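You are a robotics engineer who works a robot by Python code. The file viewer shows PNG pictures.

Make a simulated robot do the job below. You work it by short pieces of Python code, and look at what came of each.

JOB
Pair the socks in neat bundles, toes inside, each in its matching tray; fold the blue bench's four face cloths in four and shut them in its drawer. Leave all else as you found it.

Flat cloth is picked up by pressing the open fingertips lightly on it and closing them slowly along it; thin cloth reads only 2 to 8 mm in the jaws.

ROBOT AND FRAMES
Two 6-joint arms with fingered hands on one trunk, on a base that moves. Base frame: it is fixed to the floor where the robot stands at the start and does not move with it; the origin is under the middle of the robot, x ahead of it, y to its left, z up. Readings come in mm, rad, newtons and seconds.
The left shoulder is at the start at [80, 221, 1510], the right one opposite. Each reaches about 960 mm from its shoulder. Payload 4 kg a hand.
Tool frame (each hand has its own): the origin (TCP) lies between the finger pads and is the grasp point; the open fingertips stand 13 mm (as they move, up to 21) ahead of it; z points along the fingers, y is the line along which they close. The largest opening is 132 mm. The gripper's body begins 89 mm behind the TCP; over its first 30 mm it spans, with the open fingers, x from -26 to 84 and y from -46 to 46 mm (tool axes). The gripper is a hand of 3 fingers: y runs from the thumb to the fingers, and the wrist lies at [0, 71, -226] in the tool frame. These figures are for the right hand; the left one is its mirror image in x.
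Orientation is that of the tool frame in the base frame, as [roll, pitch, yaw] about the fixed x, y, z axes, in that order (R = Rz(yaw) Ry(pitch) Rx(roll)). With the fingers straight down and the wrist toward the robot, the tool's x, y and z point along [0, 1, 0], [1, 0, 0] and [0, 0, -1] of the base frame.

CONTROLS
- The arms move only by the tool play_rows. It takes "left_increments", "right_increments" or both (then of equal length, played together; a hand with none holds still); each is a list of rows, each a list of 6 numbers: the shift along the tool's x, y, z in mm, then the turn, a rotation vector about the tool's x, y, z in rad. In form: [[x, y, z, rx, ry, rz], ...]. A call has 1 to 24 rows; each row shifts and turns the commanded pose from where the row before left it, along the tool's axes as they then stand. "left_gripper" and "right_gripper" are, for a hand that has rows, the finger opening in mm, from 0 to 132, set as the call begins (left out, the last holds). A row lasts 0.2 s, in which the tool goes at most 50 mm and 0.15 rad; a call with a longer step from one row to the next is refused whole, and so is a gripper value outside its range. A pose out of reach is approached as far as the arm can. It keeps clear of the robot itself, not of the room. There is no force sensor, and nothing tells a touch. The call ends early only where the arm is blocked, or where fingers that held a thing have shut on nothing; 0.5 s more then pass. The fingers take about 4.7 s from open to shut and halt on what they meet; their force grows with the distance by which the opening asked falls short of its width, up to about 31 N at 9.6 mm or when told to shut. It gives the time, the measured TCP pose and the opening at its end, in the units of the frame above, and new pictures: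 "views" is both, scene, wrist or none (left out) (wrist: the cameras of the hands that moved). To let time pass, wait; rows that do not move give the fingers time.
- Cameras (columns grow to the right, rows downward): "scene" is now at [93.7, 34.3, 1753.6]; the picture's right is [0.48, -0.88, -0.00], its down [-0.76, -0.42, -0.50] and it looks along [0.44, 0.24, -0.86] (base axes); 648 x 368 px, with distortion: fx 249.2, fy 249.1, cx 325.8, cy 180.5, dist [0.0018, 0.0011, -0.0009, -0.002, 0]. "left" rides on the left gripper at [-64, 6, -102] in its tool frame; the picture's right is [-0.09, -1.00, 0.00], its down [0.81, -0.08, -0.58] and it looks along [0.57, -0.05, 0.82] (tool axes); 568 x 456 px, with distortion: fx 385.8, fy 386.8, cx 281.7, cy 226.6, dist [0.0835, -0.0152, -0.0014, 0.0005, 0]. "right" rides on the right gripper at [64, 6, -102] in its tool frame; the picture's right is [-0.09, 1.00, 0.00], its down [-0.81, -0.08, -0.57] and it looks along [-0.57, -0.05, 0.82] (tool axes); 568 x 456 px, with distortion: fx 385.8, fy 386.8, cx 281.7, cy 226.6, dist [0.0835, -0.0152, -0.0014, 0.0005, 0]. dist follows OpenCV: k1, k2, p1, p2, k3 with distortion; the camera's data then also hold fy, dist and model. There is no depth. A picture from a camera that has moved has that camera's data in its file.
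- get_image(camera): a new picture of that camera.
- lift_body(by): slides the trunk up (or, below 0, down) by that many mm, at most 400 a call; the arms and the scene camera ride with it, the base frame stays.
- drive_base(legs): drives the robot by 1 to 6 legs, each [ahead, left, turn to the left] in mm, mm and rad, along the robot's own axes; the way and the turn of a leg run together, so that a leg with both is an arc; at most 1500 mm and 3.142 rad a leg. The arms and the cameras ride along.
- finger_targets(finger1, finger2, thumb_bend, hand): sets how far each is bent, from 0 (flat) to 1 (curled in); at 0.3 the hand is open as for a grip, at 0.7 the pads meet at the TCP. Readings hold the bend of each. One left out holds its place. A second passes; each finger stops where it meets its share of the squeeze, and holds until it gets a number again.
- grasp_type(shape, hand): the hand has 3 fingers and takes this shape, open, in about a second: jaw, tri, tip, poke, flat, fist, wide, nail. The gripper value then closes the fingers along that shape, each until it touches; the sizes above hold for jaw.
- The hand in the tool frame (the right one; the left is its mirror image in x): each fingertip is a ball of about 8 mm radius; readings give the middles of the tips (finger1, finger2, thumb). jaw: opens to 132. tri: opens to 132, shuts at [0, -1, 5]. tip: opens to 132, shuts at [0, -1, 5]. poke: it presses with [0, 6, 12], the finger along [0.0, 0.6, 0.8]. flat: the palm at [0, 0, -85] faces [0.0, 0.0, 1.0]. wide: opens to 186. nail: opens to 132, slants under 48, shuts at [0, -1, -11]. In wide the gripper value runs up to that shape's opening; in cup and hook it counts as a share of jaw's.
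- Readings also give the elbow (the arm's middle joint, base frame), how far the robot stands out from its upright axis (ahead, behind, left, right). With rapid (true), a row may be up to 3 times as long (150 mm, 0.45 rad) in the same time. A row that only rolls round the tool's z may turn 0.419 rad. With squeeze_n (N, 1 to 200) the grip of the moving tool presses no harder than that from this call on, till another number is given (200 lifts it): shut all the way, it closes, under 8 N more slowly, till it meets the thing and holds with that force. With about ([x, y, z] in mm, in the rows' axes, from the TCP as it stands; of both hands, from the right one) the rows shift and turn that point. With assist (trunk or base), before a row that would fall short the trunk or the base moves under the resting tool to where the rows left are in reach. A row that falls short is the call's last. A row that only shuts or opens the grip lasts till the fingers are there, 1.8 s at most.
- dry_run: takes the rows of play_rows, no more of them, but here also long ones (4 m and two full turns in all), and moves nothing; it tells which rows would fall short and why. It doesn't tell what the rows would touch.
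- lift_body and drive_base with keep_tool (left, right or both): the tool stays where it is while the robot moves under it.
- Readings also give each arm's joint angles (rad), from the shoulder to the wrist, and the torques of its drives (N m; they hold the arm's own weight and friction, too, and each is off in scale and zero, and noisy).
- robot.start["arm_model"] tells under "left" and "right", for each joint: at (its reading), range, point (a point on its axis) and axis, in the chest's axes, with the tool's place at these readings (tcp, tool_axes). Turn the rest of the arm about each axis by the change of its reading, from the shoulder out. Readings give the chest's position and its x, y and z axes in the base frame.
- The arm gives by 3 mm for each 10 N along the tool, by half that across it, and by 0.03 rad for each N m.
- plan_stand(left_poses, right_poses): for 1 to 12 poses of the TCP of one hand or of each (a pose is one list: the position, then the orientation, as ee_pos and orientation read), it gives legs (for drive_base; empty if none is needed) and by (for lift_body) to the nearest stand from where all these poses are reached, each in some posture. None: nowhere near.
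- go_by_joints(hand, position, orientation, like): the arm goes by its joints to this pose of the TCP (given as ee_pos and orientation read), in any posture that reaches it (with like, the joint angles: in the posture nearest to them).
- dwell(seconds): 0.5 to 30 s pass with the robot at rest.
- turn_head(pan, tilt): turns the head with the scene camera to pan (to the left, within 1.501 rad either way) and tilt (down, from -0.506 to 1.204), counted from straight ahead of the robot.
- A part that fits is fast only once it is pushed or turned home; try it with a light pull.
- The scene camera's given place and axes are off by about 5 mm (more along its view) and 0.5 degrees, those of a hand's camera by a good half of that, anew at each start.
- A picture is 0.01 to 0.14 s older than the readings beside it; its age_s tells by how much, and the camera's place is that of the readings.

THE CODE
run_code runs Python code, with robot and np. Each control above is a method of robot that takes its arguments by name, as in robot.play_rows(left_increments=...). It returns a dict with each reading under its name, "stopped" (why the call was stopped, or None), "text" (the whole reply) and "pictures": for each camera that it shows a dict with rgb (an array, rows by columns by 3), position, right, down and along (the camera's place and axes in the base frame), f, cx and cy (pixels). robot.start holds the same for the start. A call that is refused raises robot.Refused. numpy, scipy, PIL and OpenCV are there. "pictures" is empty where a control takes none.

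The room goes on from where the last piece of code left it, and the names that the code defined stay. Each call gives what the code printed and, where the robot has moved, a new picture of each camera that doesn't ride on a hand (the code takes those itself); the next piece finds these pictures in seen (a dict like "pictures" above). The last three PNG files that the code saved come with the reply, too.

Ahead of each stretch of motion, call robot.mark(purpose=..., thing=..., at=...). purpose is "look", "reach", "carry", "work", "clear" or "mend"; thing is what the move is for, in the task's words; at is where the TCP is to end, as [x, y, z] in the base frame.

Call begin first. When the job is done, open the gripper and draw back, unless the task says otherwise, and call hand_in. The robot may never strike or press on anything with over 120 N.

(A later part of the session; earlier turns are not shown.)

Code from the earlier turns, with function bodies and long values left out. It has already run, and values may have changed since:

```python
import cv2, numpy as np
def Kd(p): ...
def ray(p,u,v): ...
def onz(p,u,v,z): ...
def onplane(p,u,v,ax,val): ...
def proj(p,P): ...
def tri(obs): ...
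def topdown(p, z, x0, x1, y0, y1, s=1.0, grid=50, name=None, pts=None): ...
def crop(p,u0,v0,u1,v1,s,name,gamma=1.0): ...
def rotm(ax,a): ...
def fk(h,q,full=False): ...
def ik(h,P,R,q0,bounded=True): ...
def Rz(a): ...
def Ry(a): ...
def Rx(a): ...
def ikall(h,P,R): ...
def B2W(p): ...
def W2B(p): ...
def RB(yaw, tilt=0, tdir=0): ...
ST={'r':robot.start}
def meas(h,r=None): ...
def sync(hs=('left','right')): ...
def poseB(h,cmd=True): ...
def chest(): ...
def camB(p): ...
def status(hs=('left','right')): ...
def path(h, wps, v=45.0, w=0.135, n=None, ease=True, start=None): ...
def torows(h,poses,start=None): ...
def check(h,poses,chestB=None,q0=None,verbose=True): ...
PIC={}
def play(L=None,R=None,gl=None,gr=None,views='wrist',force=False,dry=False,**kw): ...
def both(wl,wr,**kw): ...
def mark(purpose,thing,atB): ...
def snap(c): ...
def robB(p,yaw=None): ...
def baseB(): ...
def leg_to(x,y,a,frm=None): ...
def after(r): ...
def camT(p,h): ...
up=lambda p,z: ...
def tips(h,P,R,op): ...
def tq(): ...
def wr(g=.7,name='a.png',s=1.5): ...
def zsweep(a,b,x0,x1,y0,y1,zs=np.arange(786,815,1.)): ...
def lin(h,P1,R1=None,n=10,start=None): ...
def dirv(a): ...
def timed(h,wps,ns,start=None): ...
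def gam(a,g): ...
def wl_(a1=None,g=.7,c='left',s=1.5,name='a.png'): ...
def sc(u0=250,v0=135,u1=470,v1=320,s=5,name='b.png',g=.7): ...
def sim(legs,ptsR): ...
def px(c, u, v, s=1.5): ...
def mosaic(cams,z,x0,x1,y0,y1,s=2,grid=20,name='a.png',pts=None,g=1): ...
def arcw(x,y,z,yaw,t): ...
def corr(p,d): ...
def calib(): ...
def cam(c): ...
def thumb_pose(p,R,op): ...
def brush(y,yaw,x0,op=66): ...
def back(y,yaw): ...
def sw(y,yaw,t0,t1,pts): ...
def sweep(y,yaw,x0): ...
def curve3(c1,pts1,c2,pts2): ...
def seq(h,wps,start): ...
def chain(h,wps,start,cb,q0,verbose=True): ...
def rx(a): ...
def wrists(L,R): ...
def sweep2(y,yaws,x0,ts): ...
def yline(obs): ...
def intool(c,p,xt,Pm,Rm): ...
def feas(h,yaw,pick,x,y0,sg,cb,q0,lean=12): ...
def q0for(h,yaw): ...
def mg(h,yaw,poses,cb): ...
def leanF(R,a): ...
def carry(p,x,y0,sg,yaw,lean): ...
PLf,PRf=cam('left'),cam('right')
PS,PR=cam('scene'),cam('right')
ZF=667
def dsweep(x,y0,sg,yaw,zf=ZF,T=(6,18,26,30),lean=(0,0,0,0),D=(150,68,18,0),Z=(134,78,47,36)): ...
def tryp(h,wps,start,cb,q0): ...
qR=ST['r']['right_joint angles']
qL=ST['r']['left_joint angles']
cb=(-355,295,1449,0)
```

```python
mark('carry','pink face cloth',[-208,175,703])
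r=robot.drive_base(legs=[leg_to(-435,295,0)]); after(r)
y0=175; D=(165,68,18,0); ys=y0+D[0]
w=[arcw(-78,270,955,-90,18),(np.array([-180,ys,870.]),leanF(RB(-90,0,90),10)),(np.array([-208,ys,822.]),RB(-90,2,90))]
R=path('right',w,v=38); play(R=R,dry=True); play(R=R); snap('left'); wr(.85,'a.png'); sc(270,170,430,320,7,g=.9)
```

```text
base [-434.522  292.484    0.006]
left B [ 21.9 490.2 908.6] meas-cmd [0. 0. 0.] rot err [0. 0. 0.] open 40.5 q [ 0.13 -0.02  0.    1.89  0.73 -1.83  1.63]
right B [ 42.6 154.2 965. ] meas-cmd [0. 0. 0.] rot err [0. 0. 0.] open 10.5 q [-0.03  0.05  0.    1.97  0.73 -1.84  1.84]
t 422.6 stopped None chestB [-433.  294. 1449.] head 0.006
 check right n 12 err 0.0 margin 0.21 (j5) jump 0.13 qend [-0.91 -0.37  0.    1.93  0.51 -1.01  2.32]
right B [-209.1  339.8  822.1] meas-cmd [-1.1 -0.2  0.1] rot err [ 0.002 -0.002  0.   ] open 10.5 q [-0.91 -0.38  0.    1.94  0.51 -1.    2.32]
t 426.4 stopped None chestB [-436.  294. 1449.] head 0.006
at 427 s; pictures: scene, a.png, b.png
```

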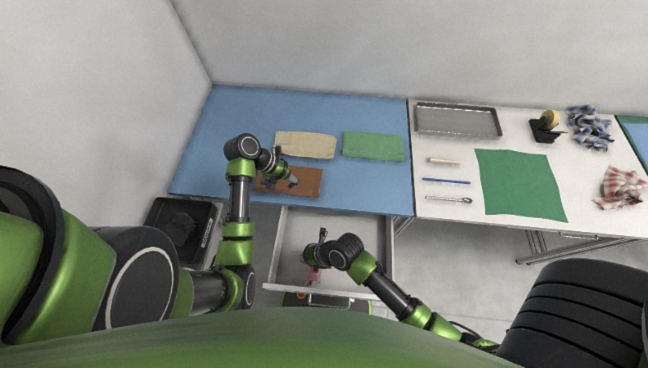

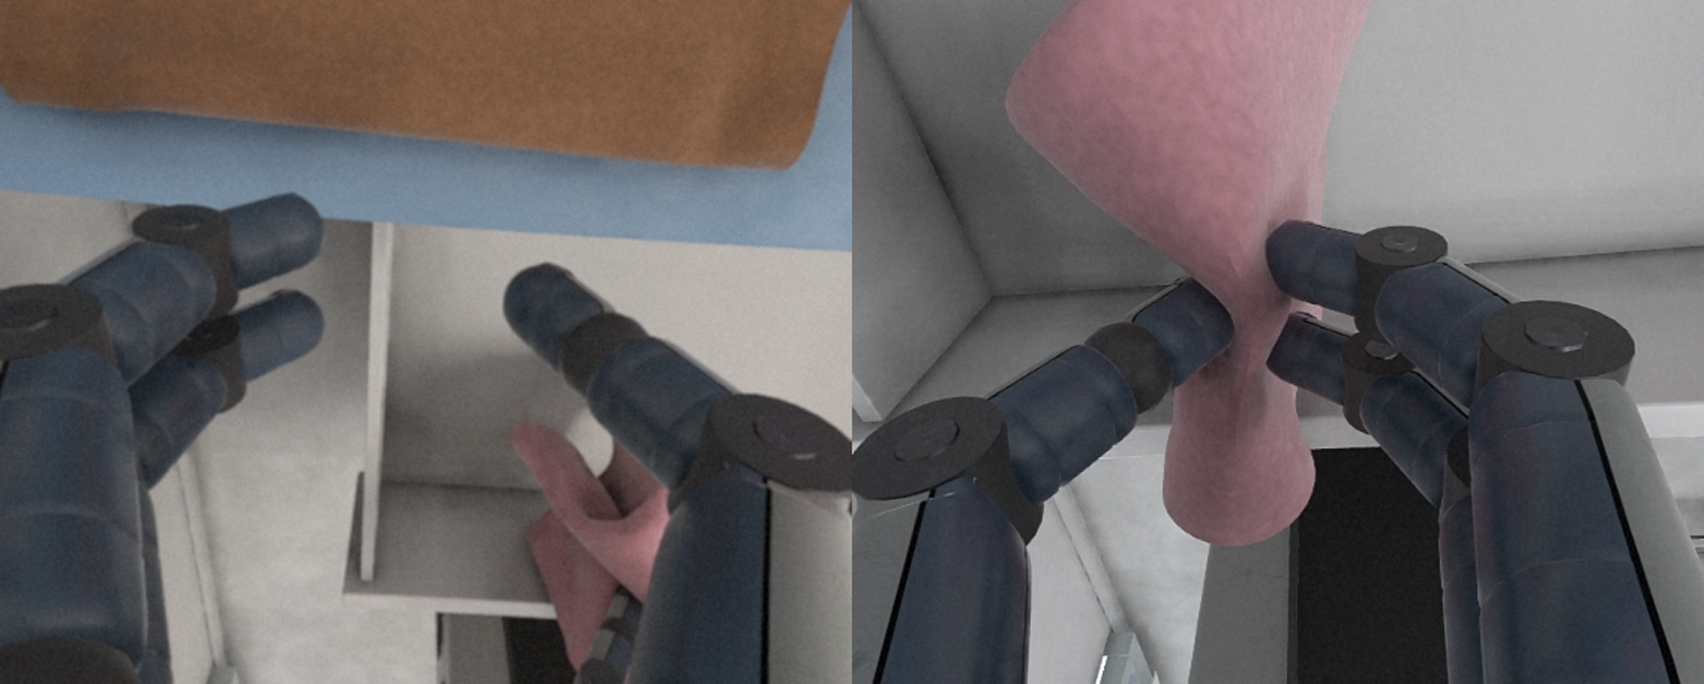

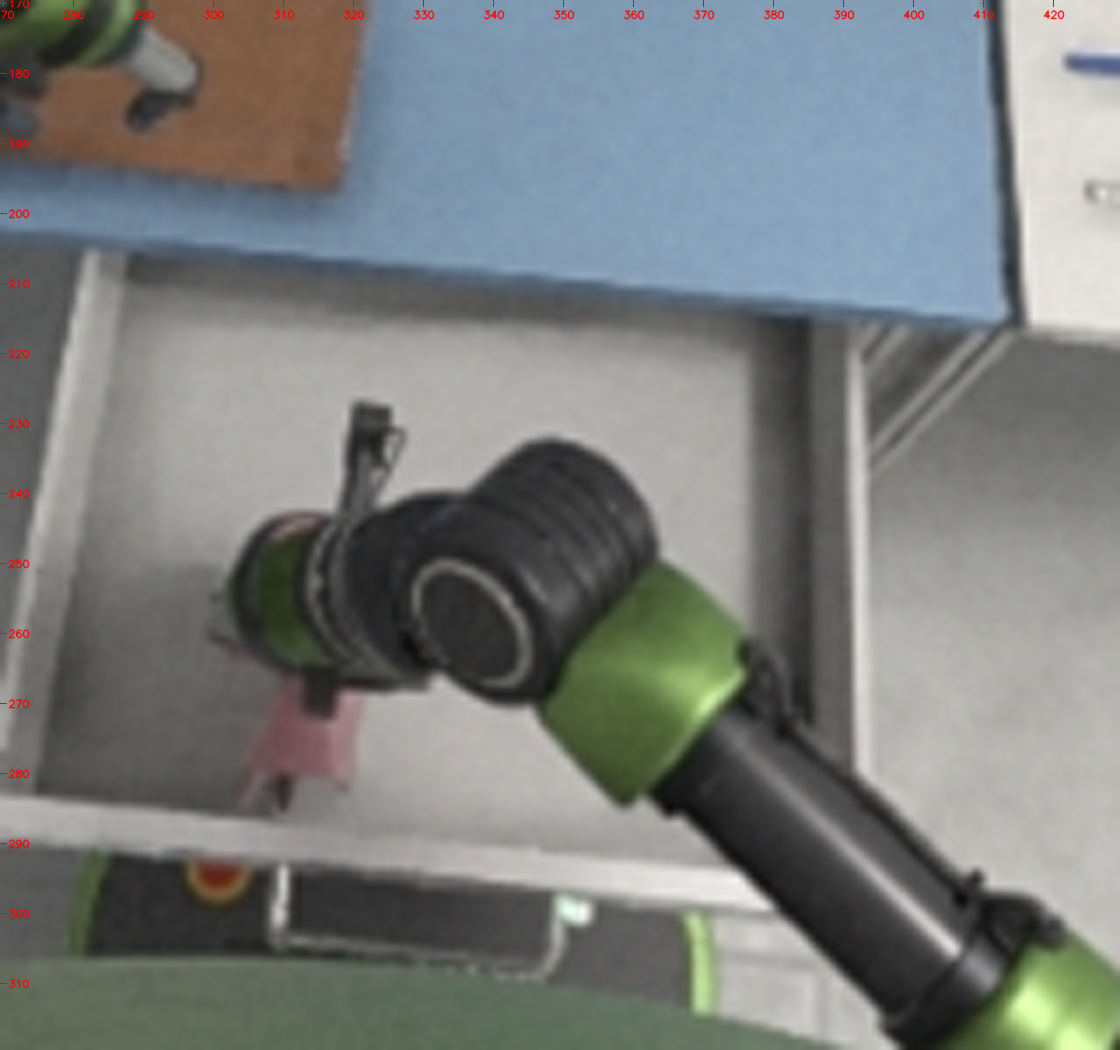

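```python
PL,PR,PS=cam('left'),cam('right'),cam('scene')
print('left floor corner',tri([(PL,*px('left',383,481)),(PR,*px('right',992,296)),(PLf,*px('left',378,545))]))
print('front floor line',yline([(PR,*px('right',992,296)),(PR,*px('right',1690,240)),(PL,*px('left',383,481)),(PL,*px('left',530,490)),(PLf,*px('left',650,560)),(PRf,*px('right',1100,591))]))
print('front top in',yline([(PR,*px('right',1690,405)),(PR,*px('right',1100,430)),(PL,*px('left',480,599)),(PS,275,283.5),(PS,370,295)]))
print('flute',tri([(PL,*px('left',515,425)),(PR,*px('right',1006,100))]))
print('near-left corner',tri([(PL,*px('left',529,535)),(PS,303,285)]))
```

```text
left floor corner (array([-286.792,  496.492,  662.414]), [array([-0.8,  0.8]), array([ 0.9, -1.5]), array([0.3, 0.2])])
front floor line (array([-283.2,  665.3]), array([-2.8,  2.4,  0.6,  0.2,  1.2, -1.6]))
front top in (array([-289.4,  765.3]), array([-0.3, -1. ,  1.1,  1. , -0.7]))
flute (array([-174.66 ,  416.214,  724.087]), [array([-6.8,  8.3]), array([ 10.8, -20.5])])
near-left corner (array([-279.082,  382.31 ,  716.05 ]), [array([-1.9,  0.4]), array([ 0.6, -0.1])])
at 427 s; pictures: none, as the robot has not moved
```

```python
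ZF=665
w=dsweep(-204,175,-1,-90,zf=ZF,D=(148,68,18,0),T=(6,18,26,30))
R=timed('right',w,[2,4,3,2]); play(R=R,dry=True); play(R=R); snap('left'); wr(.85,'a.png'); sc(270,170,430,320,7,g=.9)
```

```text
check right n 11 err 0.0 margin 0.30 (j5) jump 0.21 qend [ 0.43 -0.35  0.    1.32  1.04 -1.71  0.86]
right B [-205.2  174.4  701.9] meas-cmd [-1.2 -0.6  0.9] rot err [-0.    -0.     0.002] open 10.9 q [ 0.44 -0.35  0.    1.33  1.03 -1.72  0.86]
t 429.6 stopped None chestB [-436.  294. 1449.] head 0.006
at 430 s; pictures: scene, a.png, b.png
```

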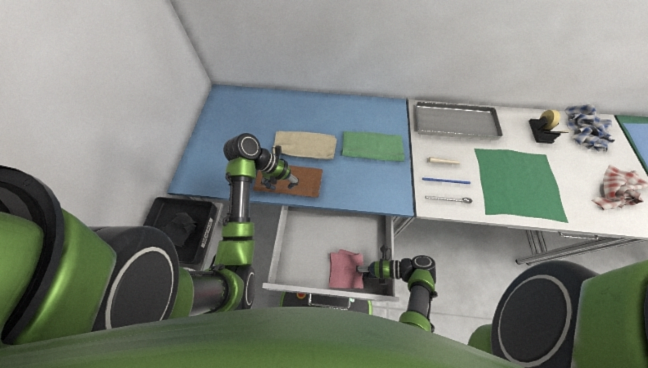

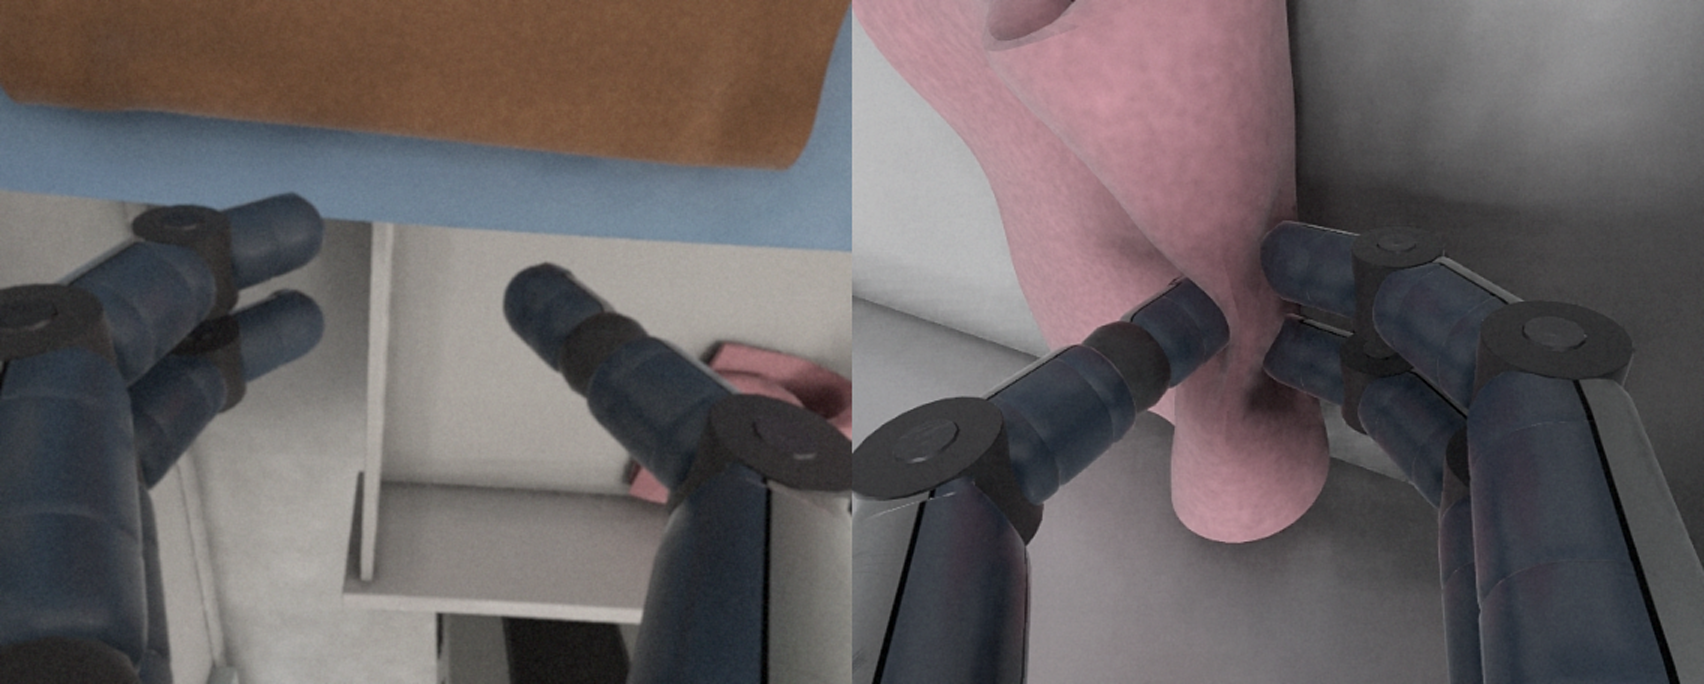

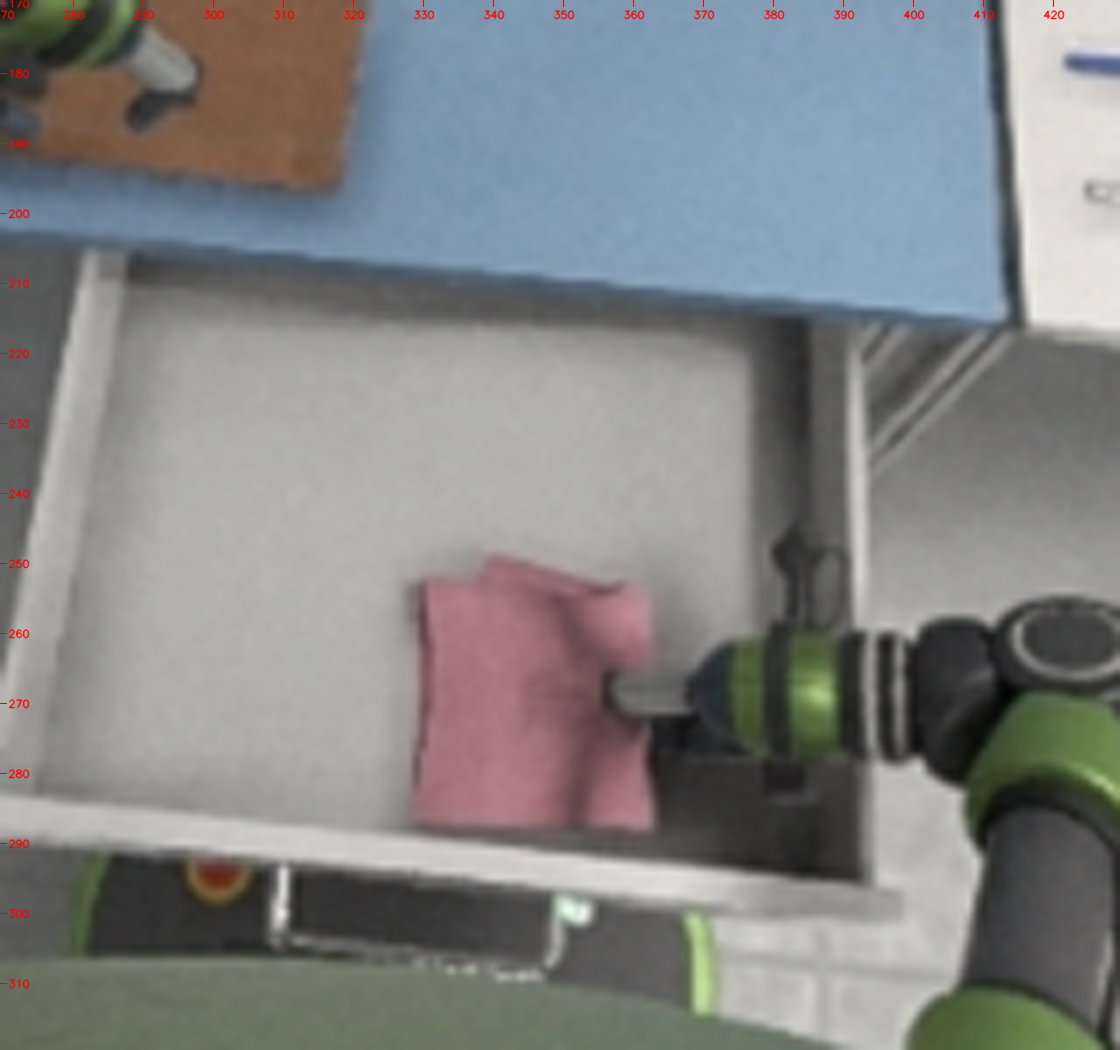

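```python
mark('clear','pink face cloth',[-170,215,830])
P,Rr=poseB('right')
R=timed('right',[(P,Rr),(P+[0,-6,12],Rr),(np.array([-196,178,770.]),RB(-90,22,90)),(np.array([-165,215,835.]),leanF(RB(-90,4,90),6))],[3,2,3,3])
play(R=R,gr=32); snap('left'); wr(.85,'a.png'); sc(270,170,430,320,7,g=.9)
```

```text
right B [-203.8  170.2  727.2] meas-cmd [ -38.8  -44.8 -107.8] rot err [0.406 0.103 0.024] open 33.0 q [ 0.42 -0.41  0.    1.49  1.02 -1.72  0.95]
t 432.1 stopped None chestB [-437.  294. 1449.] head 0.006
at 432 s; pictures: scene, a.png, b.png
```

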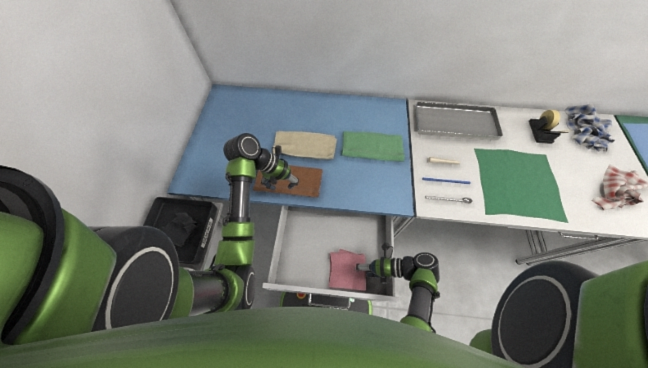

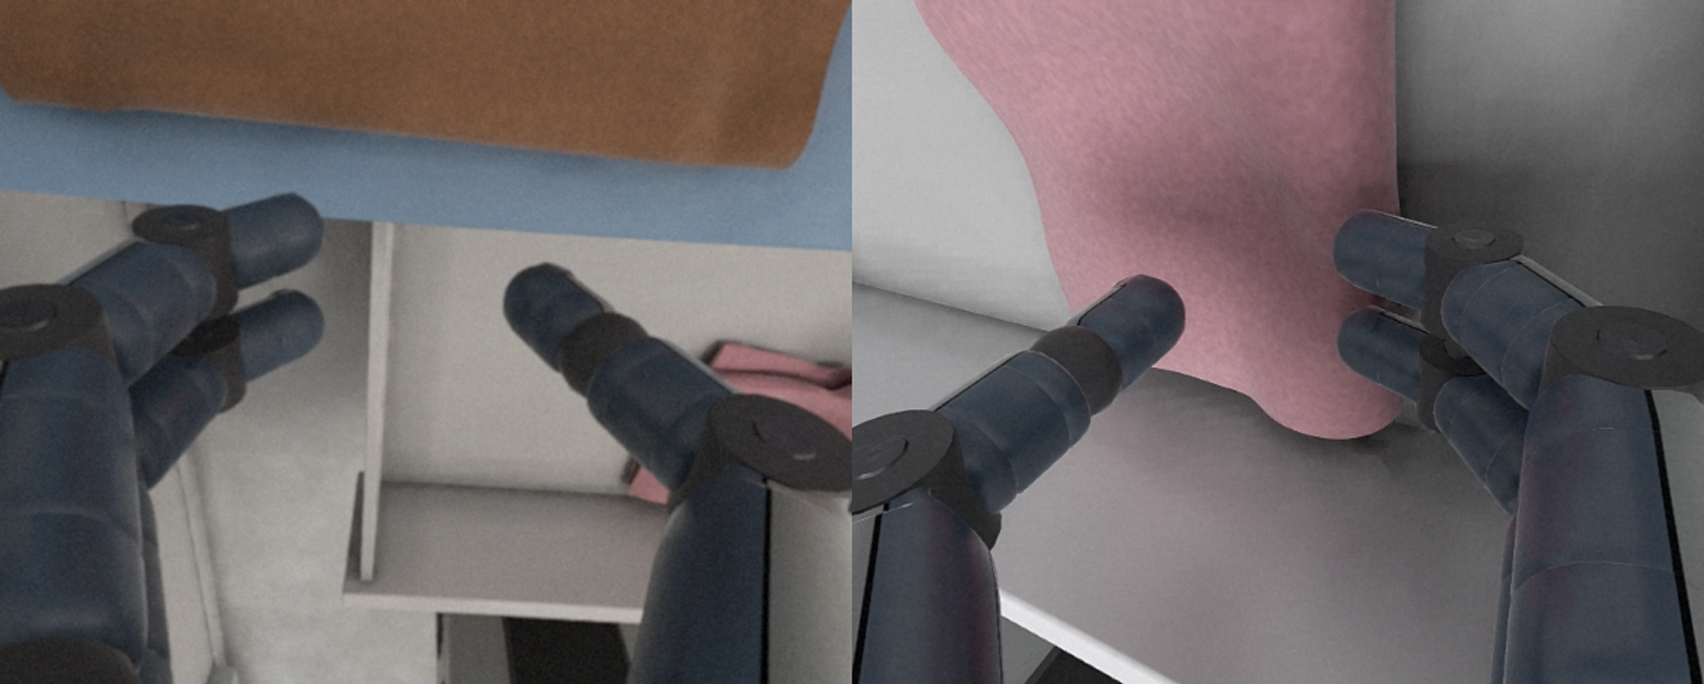

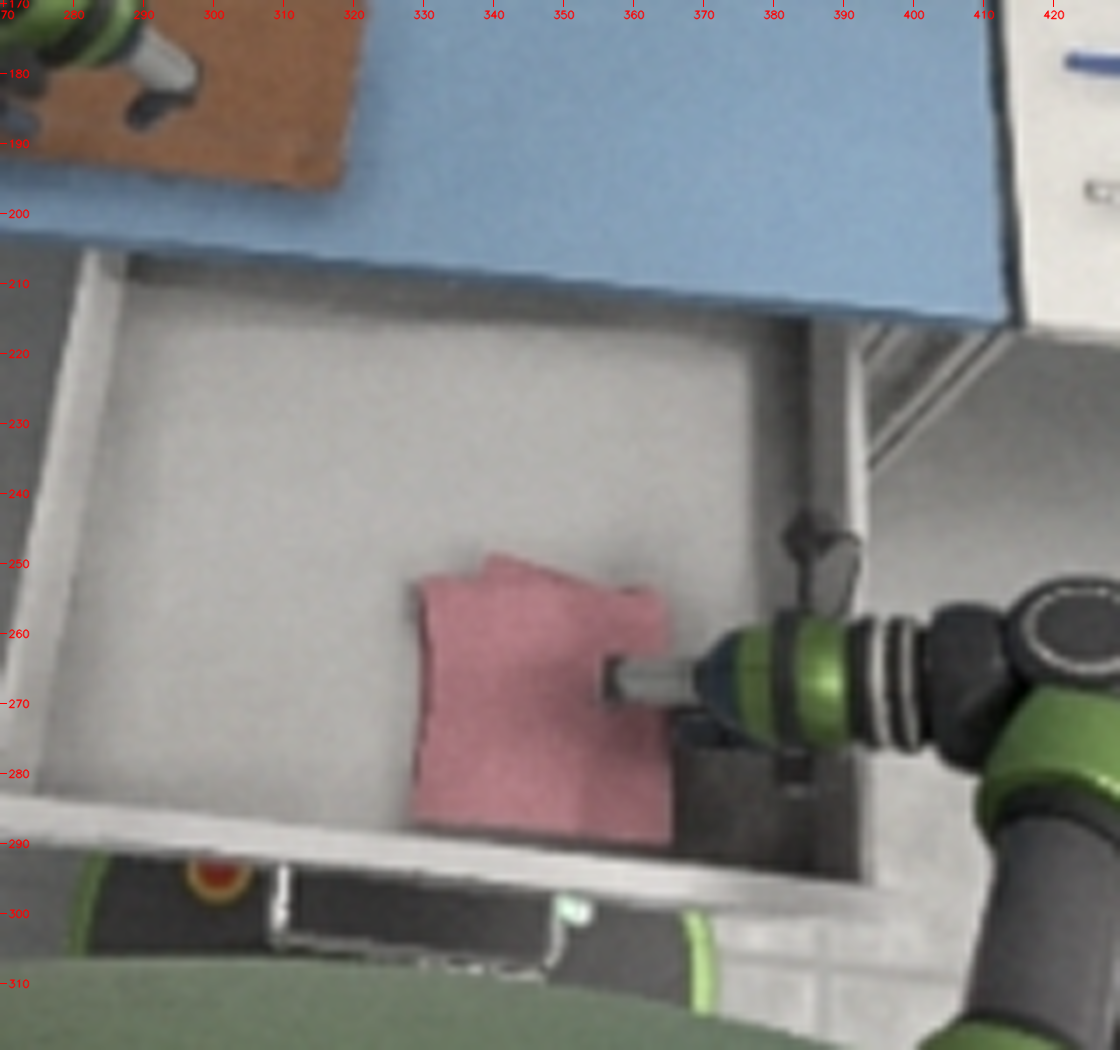

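```python
print(ST['r']['text'][:2500]); sync(); status(('right',))
```

```text
time_s: 432.1
left_ee_pos: [714.3, 556.2, 909.4]
left_orientation: [3.14, 0.052, 2.993]
left_opening: 40.5
left_shape: jaw
left_bend: [0.58, 0.58, 0.58]
left_fingertips: [[-12.2, 27.8, 4.1], [12.4, 28.4, 5.6], [0.2, -28.9, 3.6]]
left_joint angles: [0.126, -0.019, 0.0, 1.881, 0.726, -1.834, 1.63]
left_joint torques: [0.62, 9.3, -1.22, 6.3, 0.56, 0.08, -0.07]
left_elbow: [373.0, 634.0, 1074.0]
right_ee_pos: [445.9, 271.9, 727.2]
right_orientation: [-2.665, -0.001, -0.142]
right_opening: 33.0
right_shape: jaw
right_bend: [0.6, 0.6, 0.6]
right_fingertips: [[12.3, 23.6, 5.3], [-12.2, 23.7, 4.7], [0.2, -25.4, 4.1]]
right_joint angles: [0.422, -0.412, 0.0, 1.492, 1.018, -1.724, 0.948]
right_joint torques: [0.8, -1.72, -0.35, 6.6, 0.44, -0.48, 0.24]
right_elbow: [182.1, 260.0, 1091.0]
right hand out of reach, approached as far as the arm can: row 7 (row 7: the arm would meet the robot's body; short by 21.0 mm and 0.052 rad)
right joints allow a turn about the tool's z of: [0.0, -4.189]
trunk travel left (down, up): [-702.0, 138.0]
robot x, y, heading: [235.2, 426.3, -0.139]
stands out: [540.0, 290.0, 320.0, 350.0]
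chest position: [233.5, 427.8, 1449.2]
chest axes: [[0.9895, -0.1445, -0.0011], [0.1445, 0.9895, -0.0001], [0.0011, -0.0001, 1.0]]
head pan, tilt: [0.101, 1.1]
right B [-203.8  170.2  727.2] meas-cmd [0. 0. 0.] rot err [0. 0. 0.] open 33.0 q [ 0.42 -0.41  0.    1.49  1.02 -1.72  0.95]
t 432.1 stopped None chestB [-437.  294. 1449.] head 0.006
at 432 s; pictures: none, as the robot has not moved
```

```python
def dry(L=None,R=None):
    a={}
    if L is not None: a['left_increments']=torows('left',L[:24])
    if R is not None: a['right_increments']=torows('right',R[:24])
    t=robot.dry_run(**a)['text']; ok=t.startswith('every row is in reach'); 
    if not ok: print(t[:700])
    return ok
R=timed('right',[(np.array([-180,188,765.]),RB(-90,20,90)),(np.array([-140,215,835.]),leanF(RB(-90,4,90),0))],[2,3])
if dry(R=R):
    play(R=R); snap('left'); wr(.85,'a.png'); sc(270,170,430,320,7,g=.9)
```

```text
right hand would fall short: row 1, 2, 3, 4, 5 (row 1: the arm would meet the robot's body; short by 23.0 mm and 0.07 rad; another posture of the arm reaches the last pose; with assist the robot looks for a place from which the rows are in reach)
right fingertips at the last pose, as now bent (base frame): [[523.0, 281.0, 828.0], [500.0, 285.0, 828.0], [519.0, 331.0, 833.0]]
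at 432 s; pictures: scene
```

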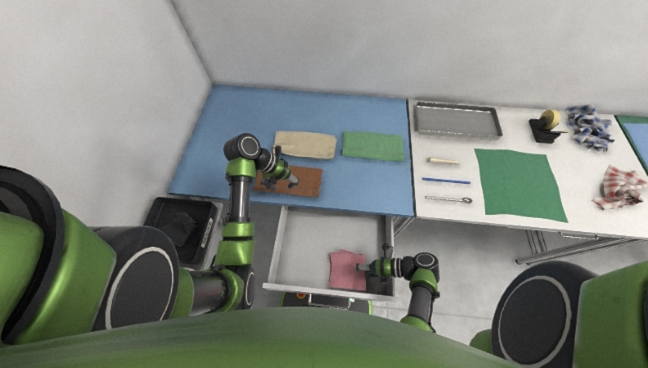

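```python
for w,ns in [([(np.array([-175,171,737.]),RB(-90,28,90)),(np.array([-140,185,785.]),RB(-90,16,90)),(np.array([-125,215,835.]),RB(-90,4,90))],[2,2,2]),
             ([(np.array([-170,171,732.]),RB(-90,28,90)),(np.array([-130,185,775.]),RB(-90,16,90)),(np.array([-120,215,835.]),RB(-90,4,90))],[2,2,2])]:
    R=timed('right',w,ns); check('right',R); print(dry(R=R))
```

```text
check right n 6 err 0.0 margin 0.30 (j5) jump 0.21 qend [-0.24 -0.37  0.    1.96  0.75 -1.42  1.76]
True
 check right n 6 err 0.0 margin 0.30 (j5) jump 0.22 qend [-0.23 -0.36  0.    1.96  0.75 -1.43  1.76]
True
at 432 s; pictures: scene
```

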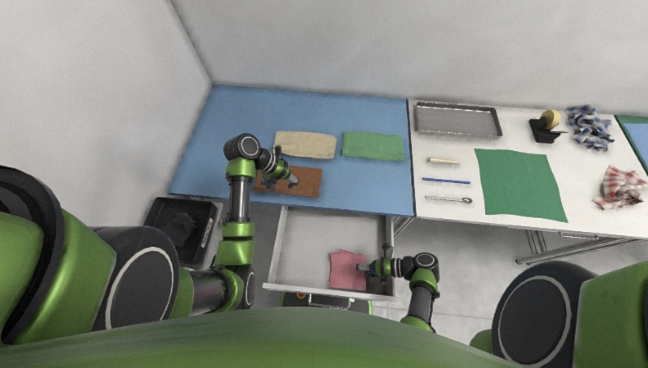

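```python
R=timed('right',[(np.array([-175,171,737.]),RB(-90,28,90)),(np.array([-140,185,785.]),RB(-90,16,90)),(np.array([-125,215,835.]),RB(-90,4,90))],[2,2,2])
mark('clear','pink face cloth',[-125,215,835])
play(R=R); snap('left'); wr(.85,'a.png'); sc(270,170,430,320,7,g=.9); PRp=cam('right')
```

```text
right B [-124.8  214.5  835.4] meas-cmd [ 0.2 -0.5  0.4] rot err [ 0.005  0.002 -0.   ] open 33.0 q [-0.23 -0.38  0.    1.97  0.76 -1.43  1.75]
t 434.0 stopped None chestB [-436.  294. 1449.] head 0.006
at 434 s; pictures: scene, a.png, b.png
```

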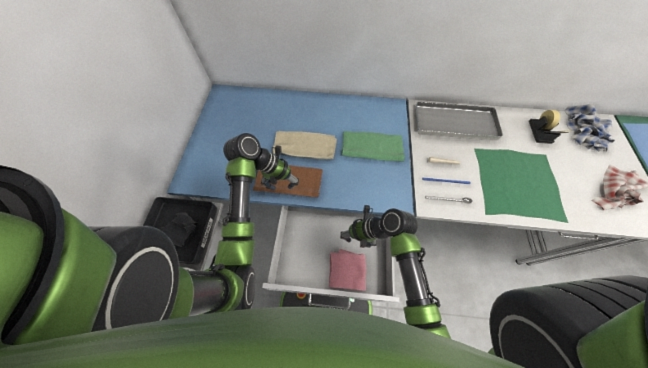

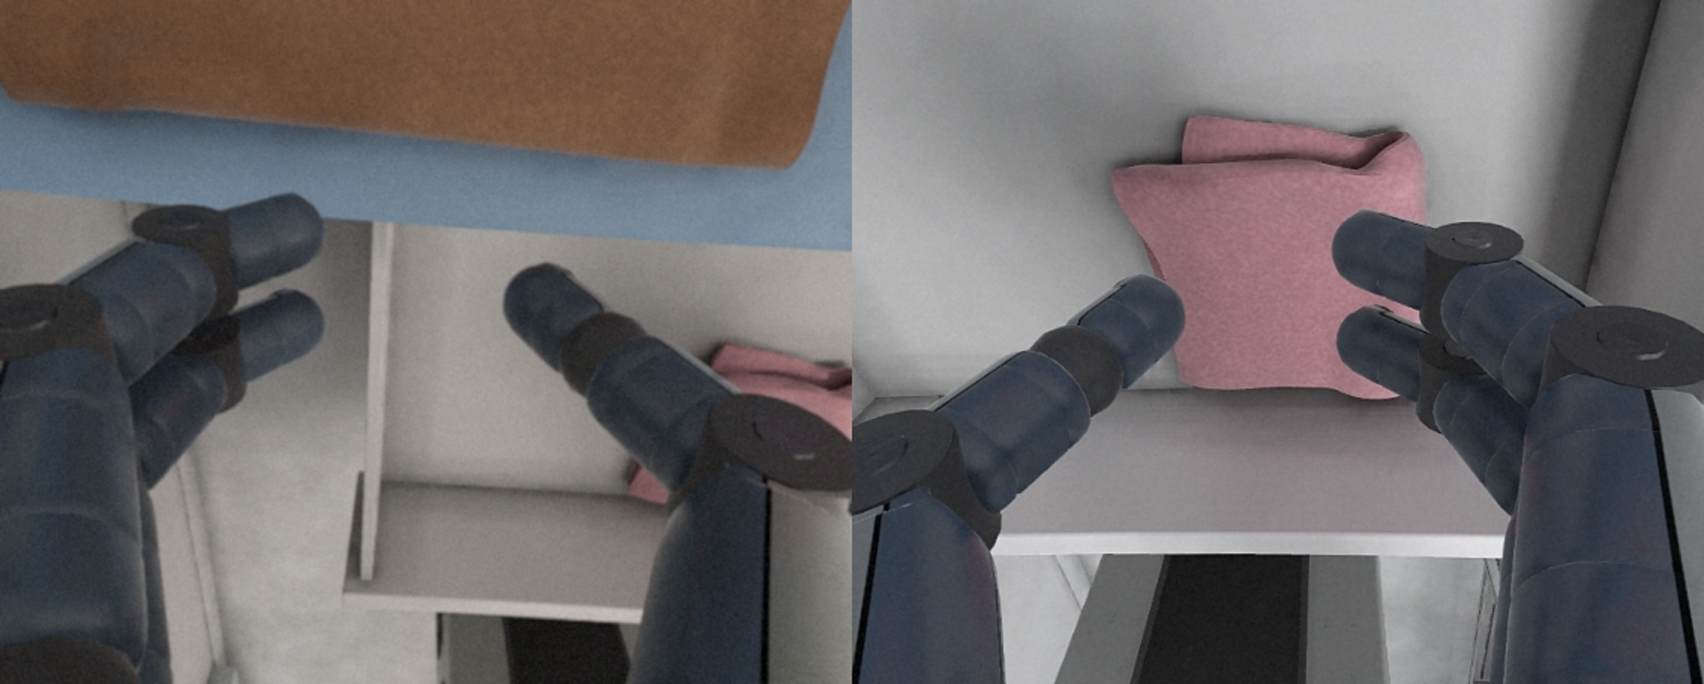

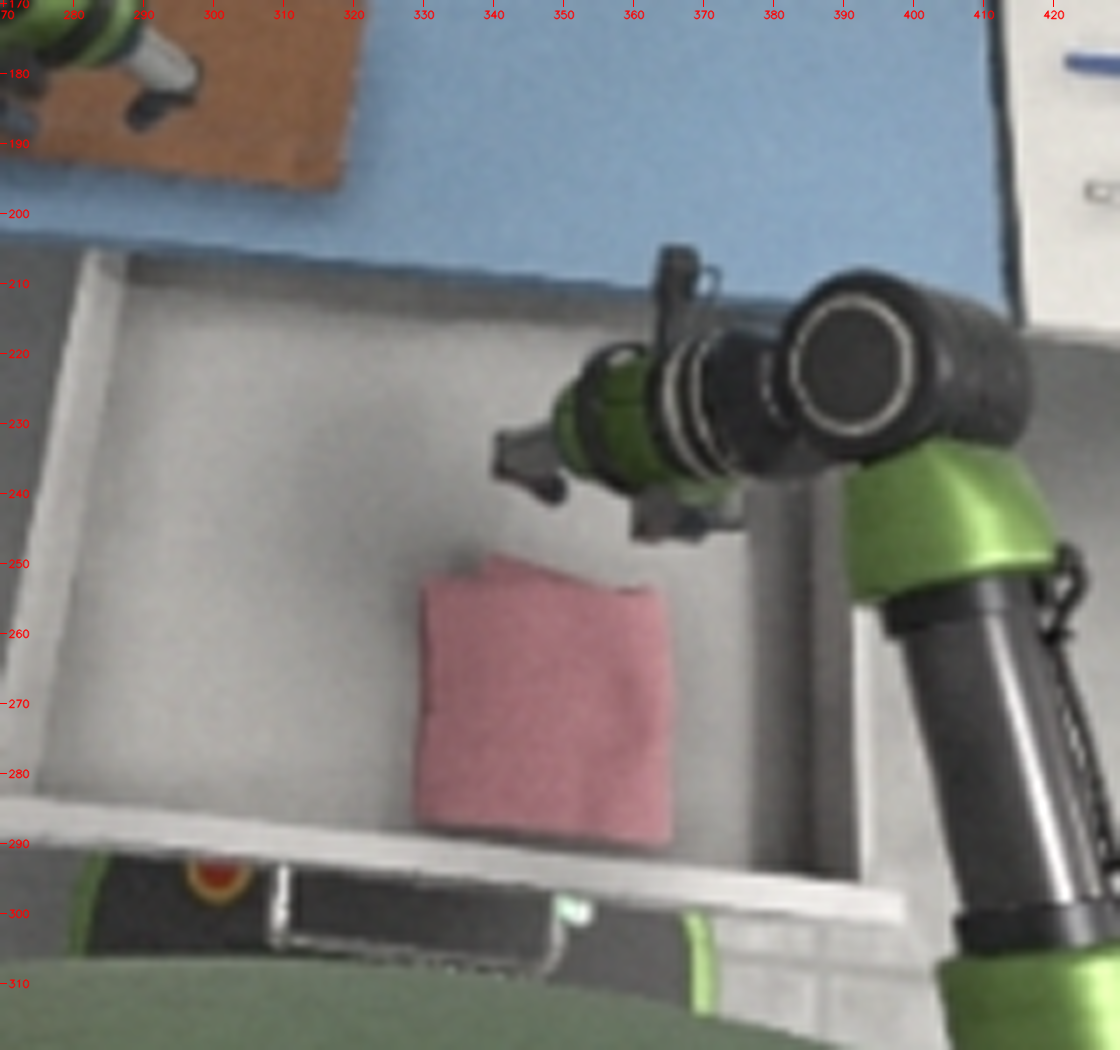

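```python
PL,PS=cam('left'),cam('scene')
crop(PRp,150,50,410,290,4.5,'a.png',gamma=.85); crop(PL,400,210,568,350,6,'b.png',gamma=.85)
for nm,p,z in [('low far-left',(1188,117),671),('up far-left',(1113,170),678),('up near-left',(1183,386),678),('far-right',(1408,131),690),('near right',(1385,400),695),('left edge notch',(1160,275),675),('low hidden',(1182,162),671)]:
    print(nm,np.round(onz(PRp,*px('right',*p),z)))
print(tri([(PRp,*px('right',1188,117)),(PL,*px('left',722,344)),(PS,339.5,248.8)]))
print(tri([(PRp,*px('right',1113,170)),(PS,330,252)]))
print(tri([(PRp,*px('right',1183,386)),(PL,*px('left',630,495)),(PS,329,287)]))
print(tri([(PRp,*px('right',1408,131)),(PS,362,253.5)]))
mosaic([PRp,PS],678,-320,-90,110,340,s=3,grid=20,name='c.png')
```

```text
low far-left [-124.  262.  671.]
up far-left [-143.  299.  678.]
up near-left [-272.  290.  678.]
far-right [-132.  168.  690.]
near right [-270.  175.  695.]
left edge notch [-200.  290.  675.]
low hidden [-144.  268.  671.]
(array([-126.219,  262.57 ,  665.711]), [array([1.1, 0.7]), array([-0.4,  0.1]), array([-0.1, -0.2])])
(array([-144.875,  299.802,  674.505]), [array([1. , 0.5]), array([-0.1, -0.1])])
(array([-273.379,  290.399,  674.593]), [array([ 1. , -1.1]), array([-0.4,  1. ]), array([-0.1, -0.1])])
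(array([-136.907,  168.847,  671.229]), [array([-4.1,  0.1]), array([0.7, 0.1])])
at 434 s; pictures: a.png, b.png, c.png
```

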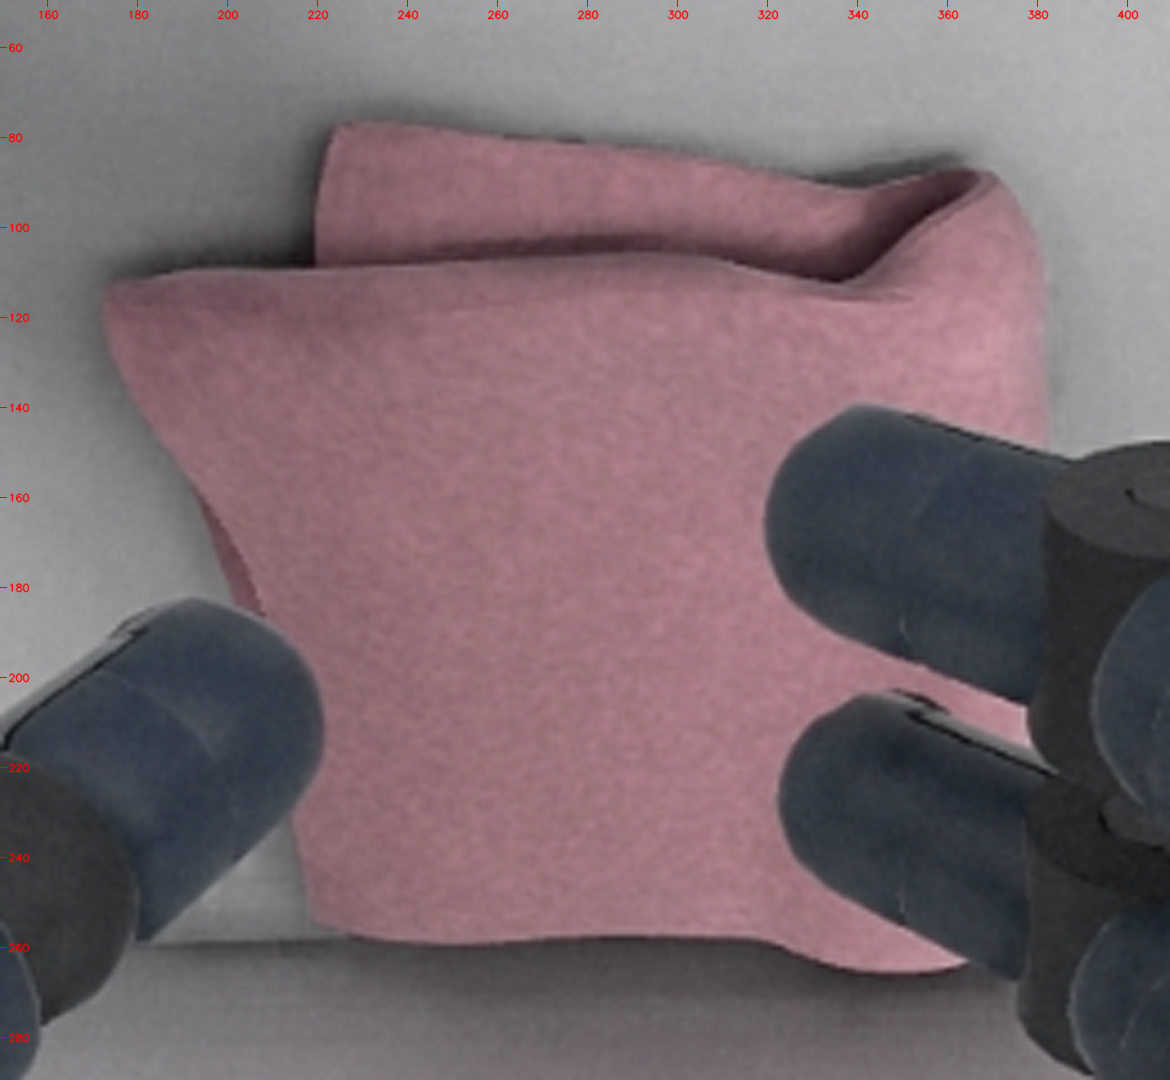

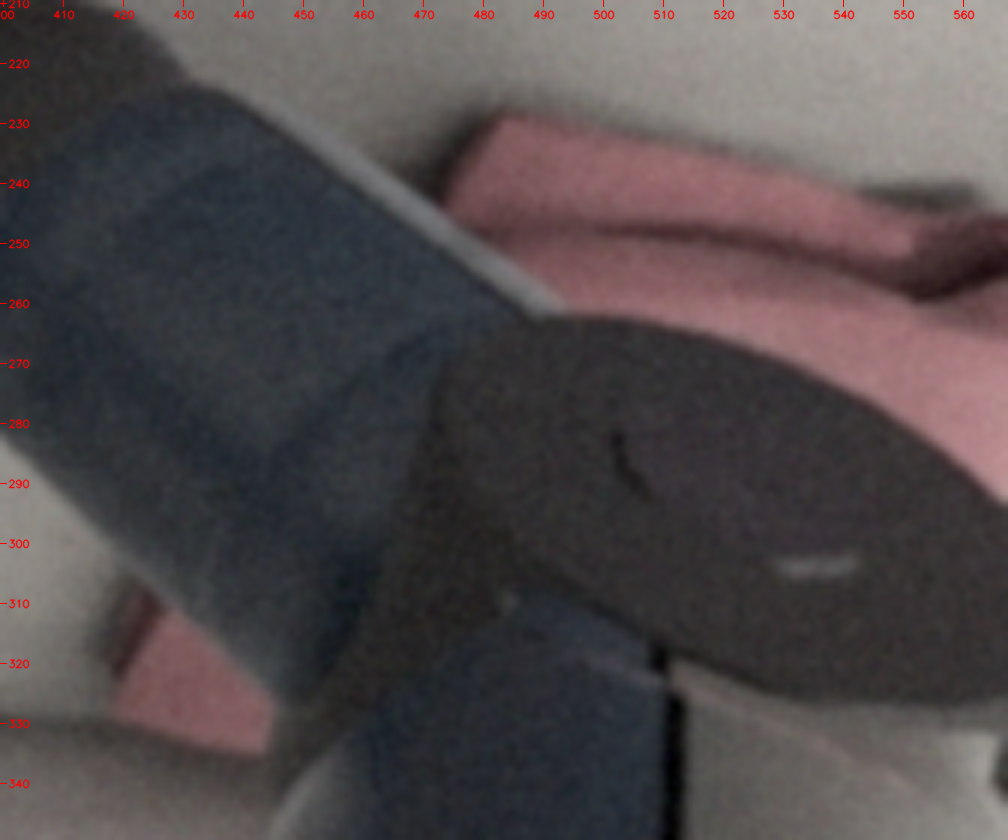

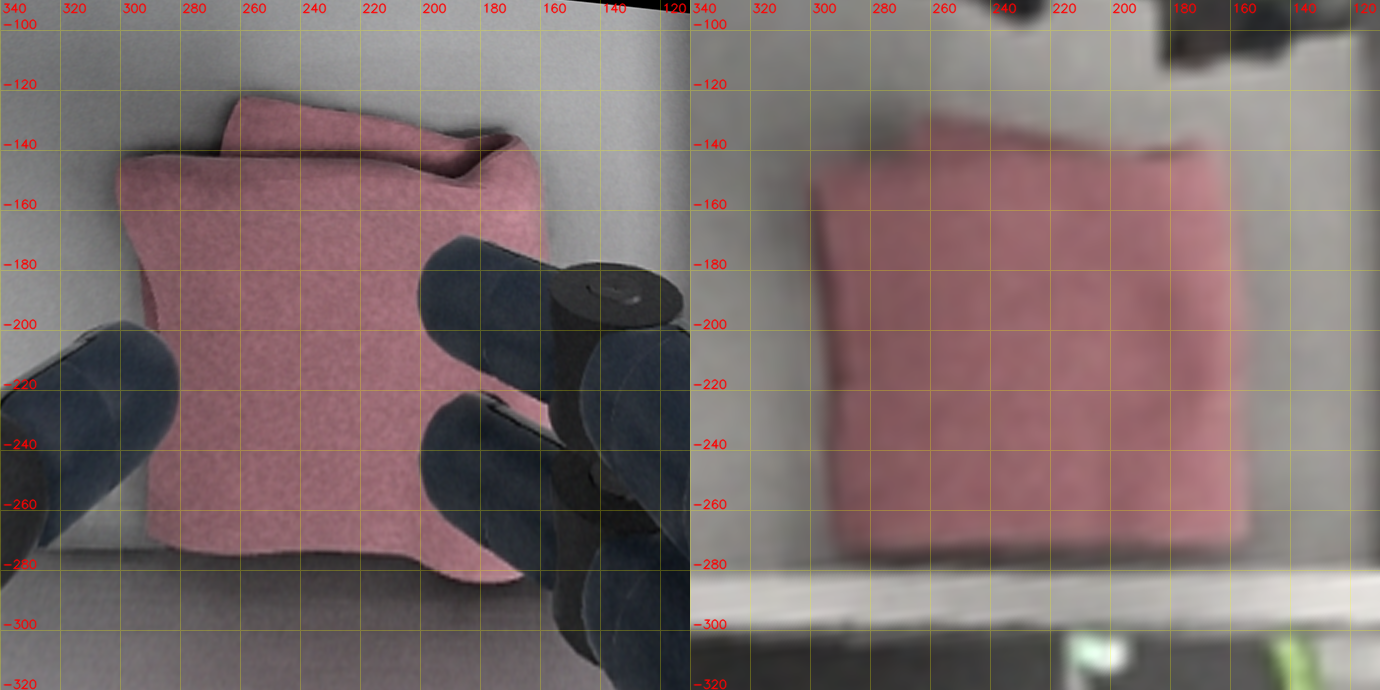

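```python
print([np.round(onz(cam('left'),*px('left',*p),810)) for p in [(790,168),(12,100),(845,10)]])
G=arcw(88,486,815.5,90,0); mark('reach','brown face cloth',G[0])
R=path('right',[arcw(-70,200,895,-90,8),arcw(222,162,910,-90,0)])
L=timed('left',[arcw(84,486,860,90,0),arcw(88,486,828,90,0),G],[len(R)-6,4,2])
if dry(L,R):
    play(L,R,gl=48,gr=48); a1=PIC['left']['rgb'].copy()
    play([G]*10,gl=0); wl_(a1,.85,'left',1.5,'b.png'); print(ST['r']['left_fingertips'])
    mark('carry','brown face cloth',[80,480,965])
    play(timed('left',[arcw(88,486,870,90,0),arcw(80,480,965,90,5)],[3,4])); wr(.85,'a.png'); sc(240,130,360,240,8,name='c.png',g=.8)
```

```text
[array([ 32., 361., 810.]), array([ 32., 621., 810.]), array([ 78., 366., 810.])]
left B [ 88.7 486.  818.8] meas-cmd [0.7 0.  3.3] rot err [-0.    -0.005 -0.004] open 48.3 q [ 0.09  0.18  0.    1.38  0.7  -1.62  1.48]
right B [221.6 159.9 910.7] meas-cmd [-0.4 -2.1  0.7] rot err [ 0.007 -0.    -0.003] open 48.3 q [-0.03  0.57  0.    1.06  0.7  -1.6   1.63]
t 437.0 stopped None chestB [-435.  294. 1449.] head 0.006
left B [ 89.2 486.4 818.6] meas-cmd [1.2 0.4 3.1] rot err [ 0.004 -0.002 -0.002] open 9.2 q [ 0.09  0.18  0.    1.38  0.69 -1.62  1.49]
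t 441.5 stopped None chestB [-435.  294. 1449.] head 0.006
[[-11.9, 11.3, 4.2], [11.2, 11.8, 4.1], [-0.4, -9.5, 1.8]]
left B [ 79.6 479.8 965.1] meas-cmd [-0.4 -0.2  0.1] rot err [ 0.002  0.003 -0.003] open 8.8 q [ 0.09  0.14  0.    1.86  0.74 -1.89  1.74]
t 443.5 stopped None chestB [-434.  294. 1449.] head 0.006
at 445 s; pictures: scene, b.png, a.png, c.png
```

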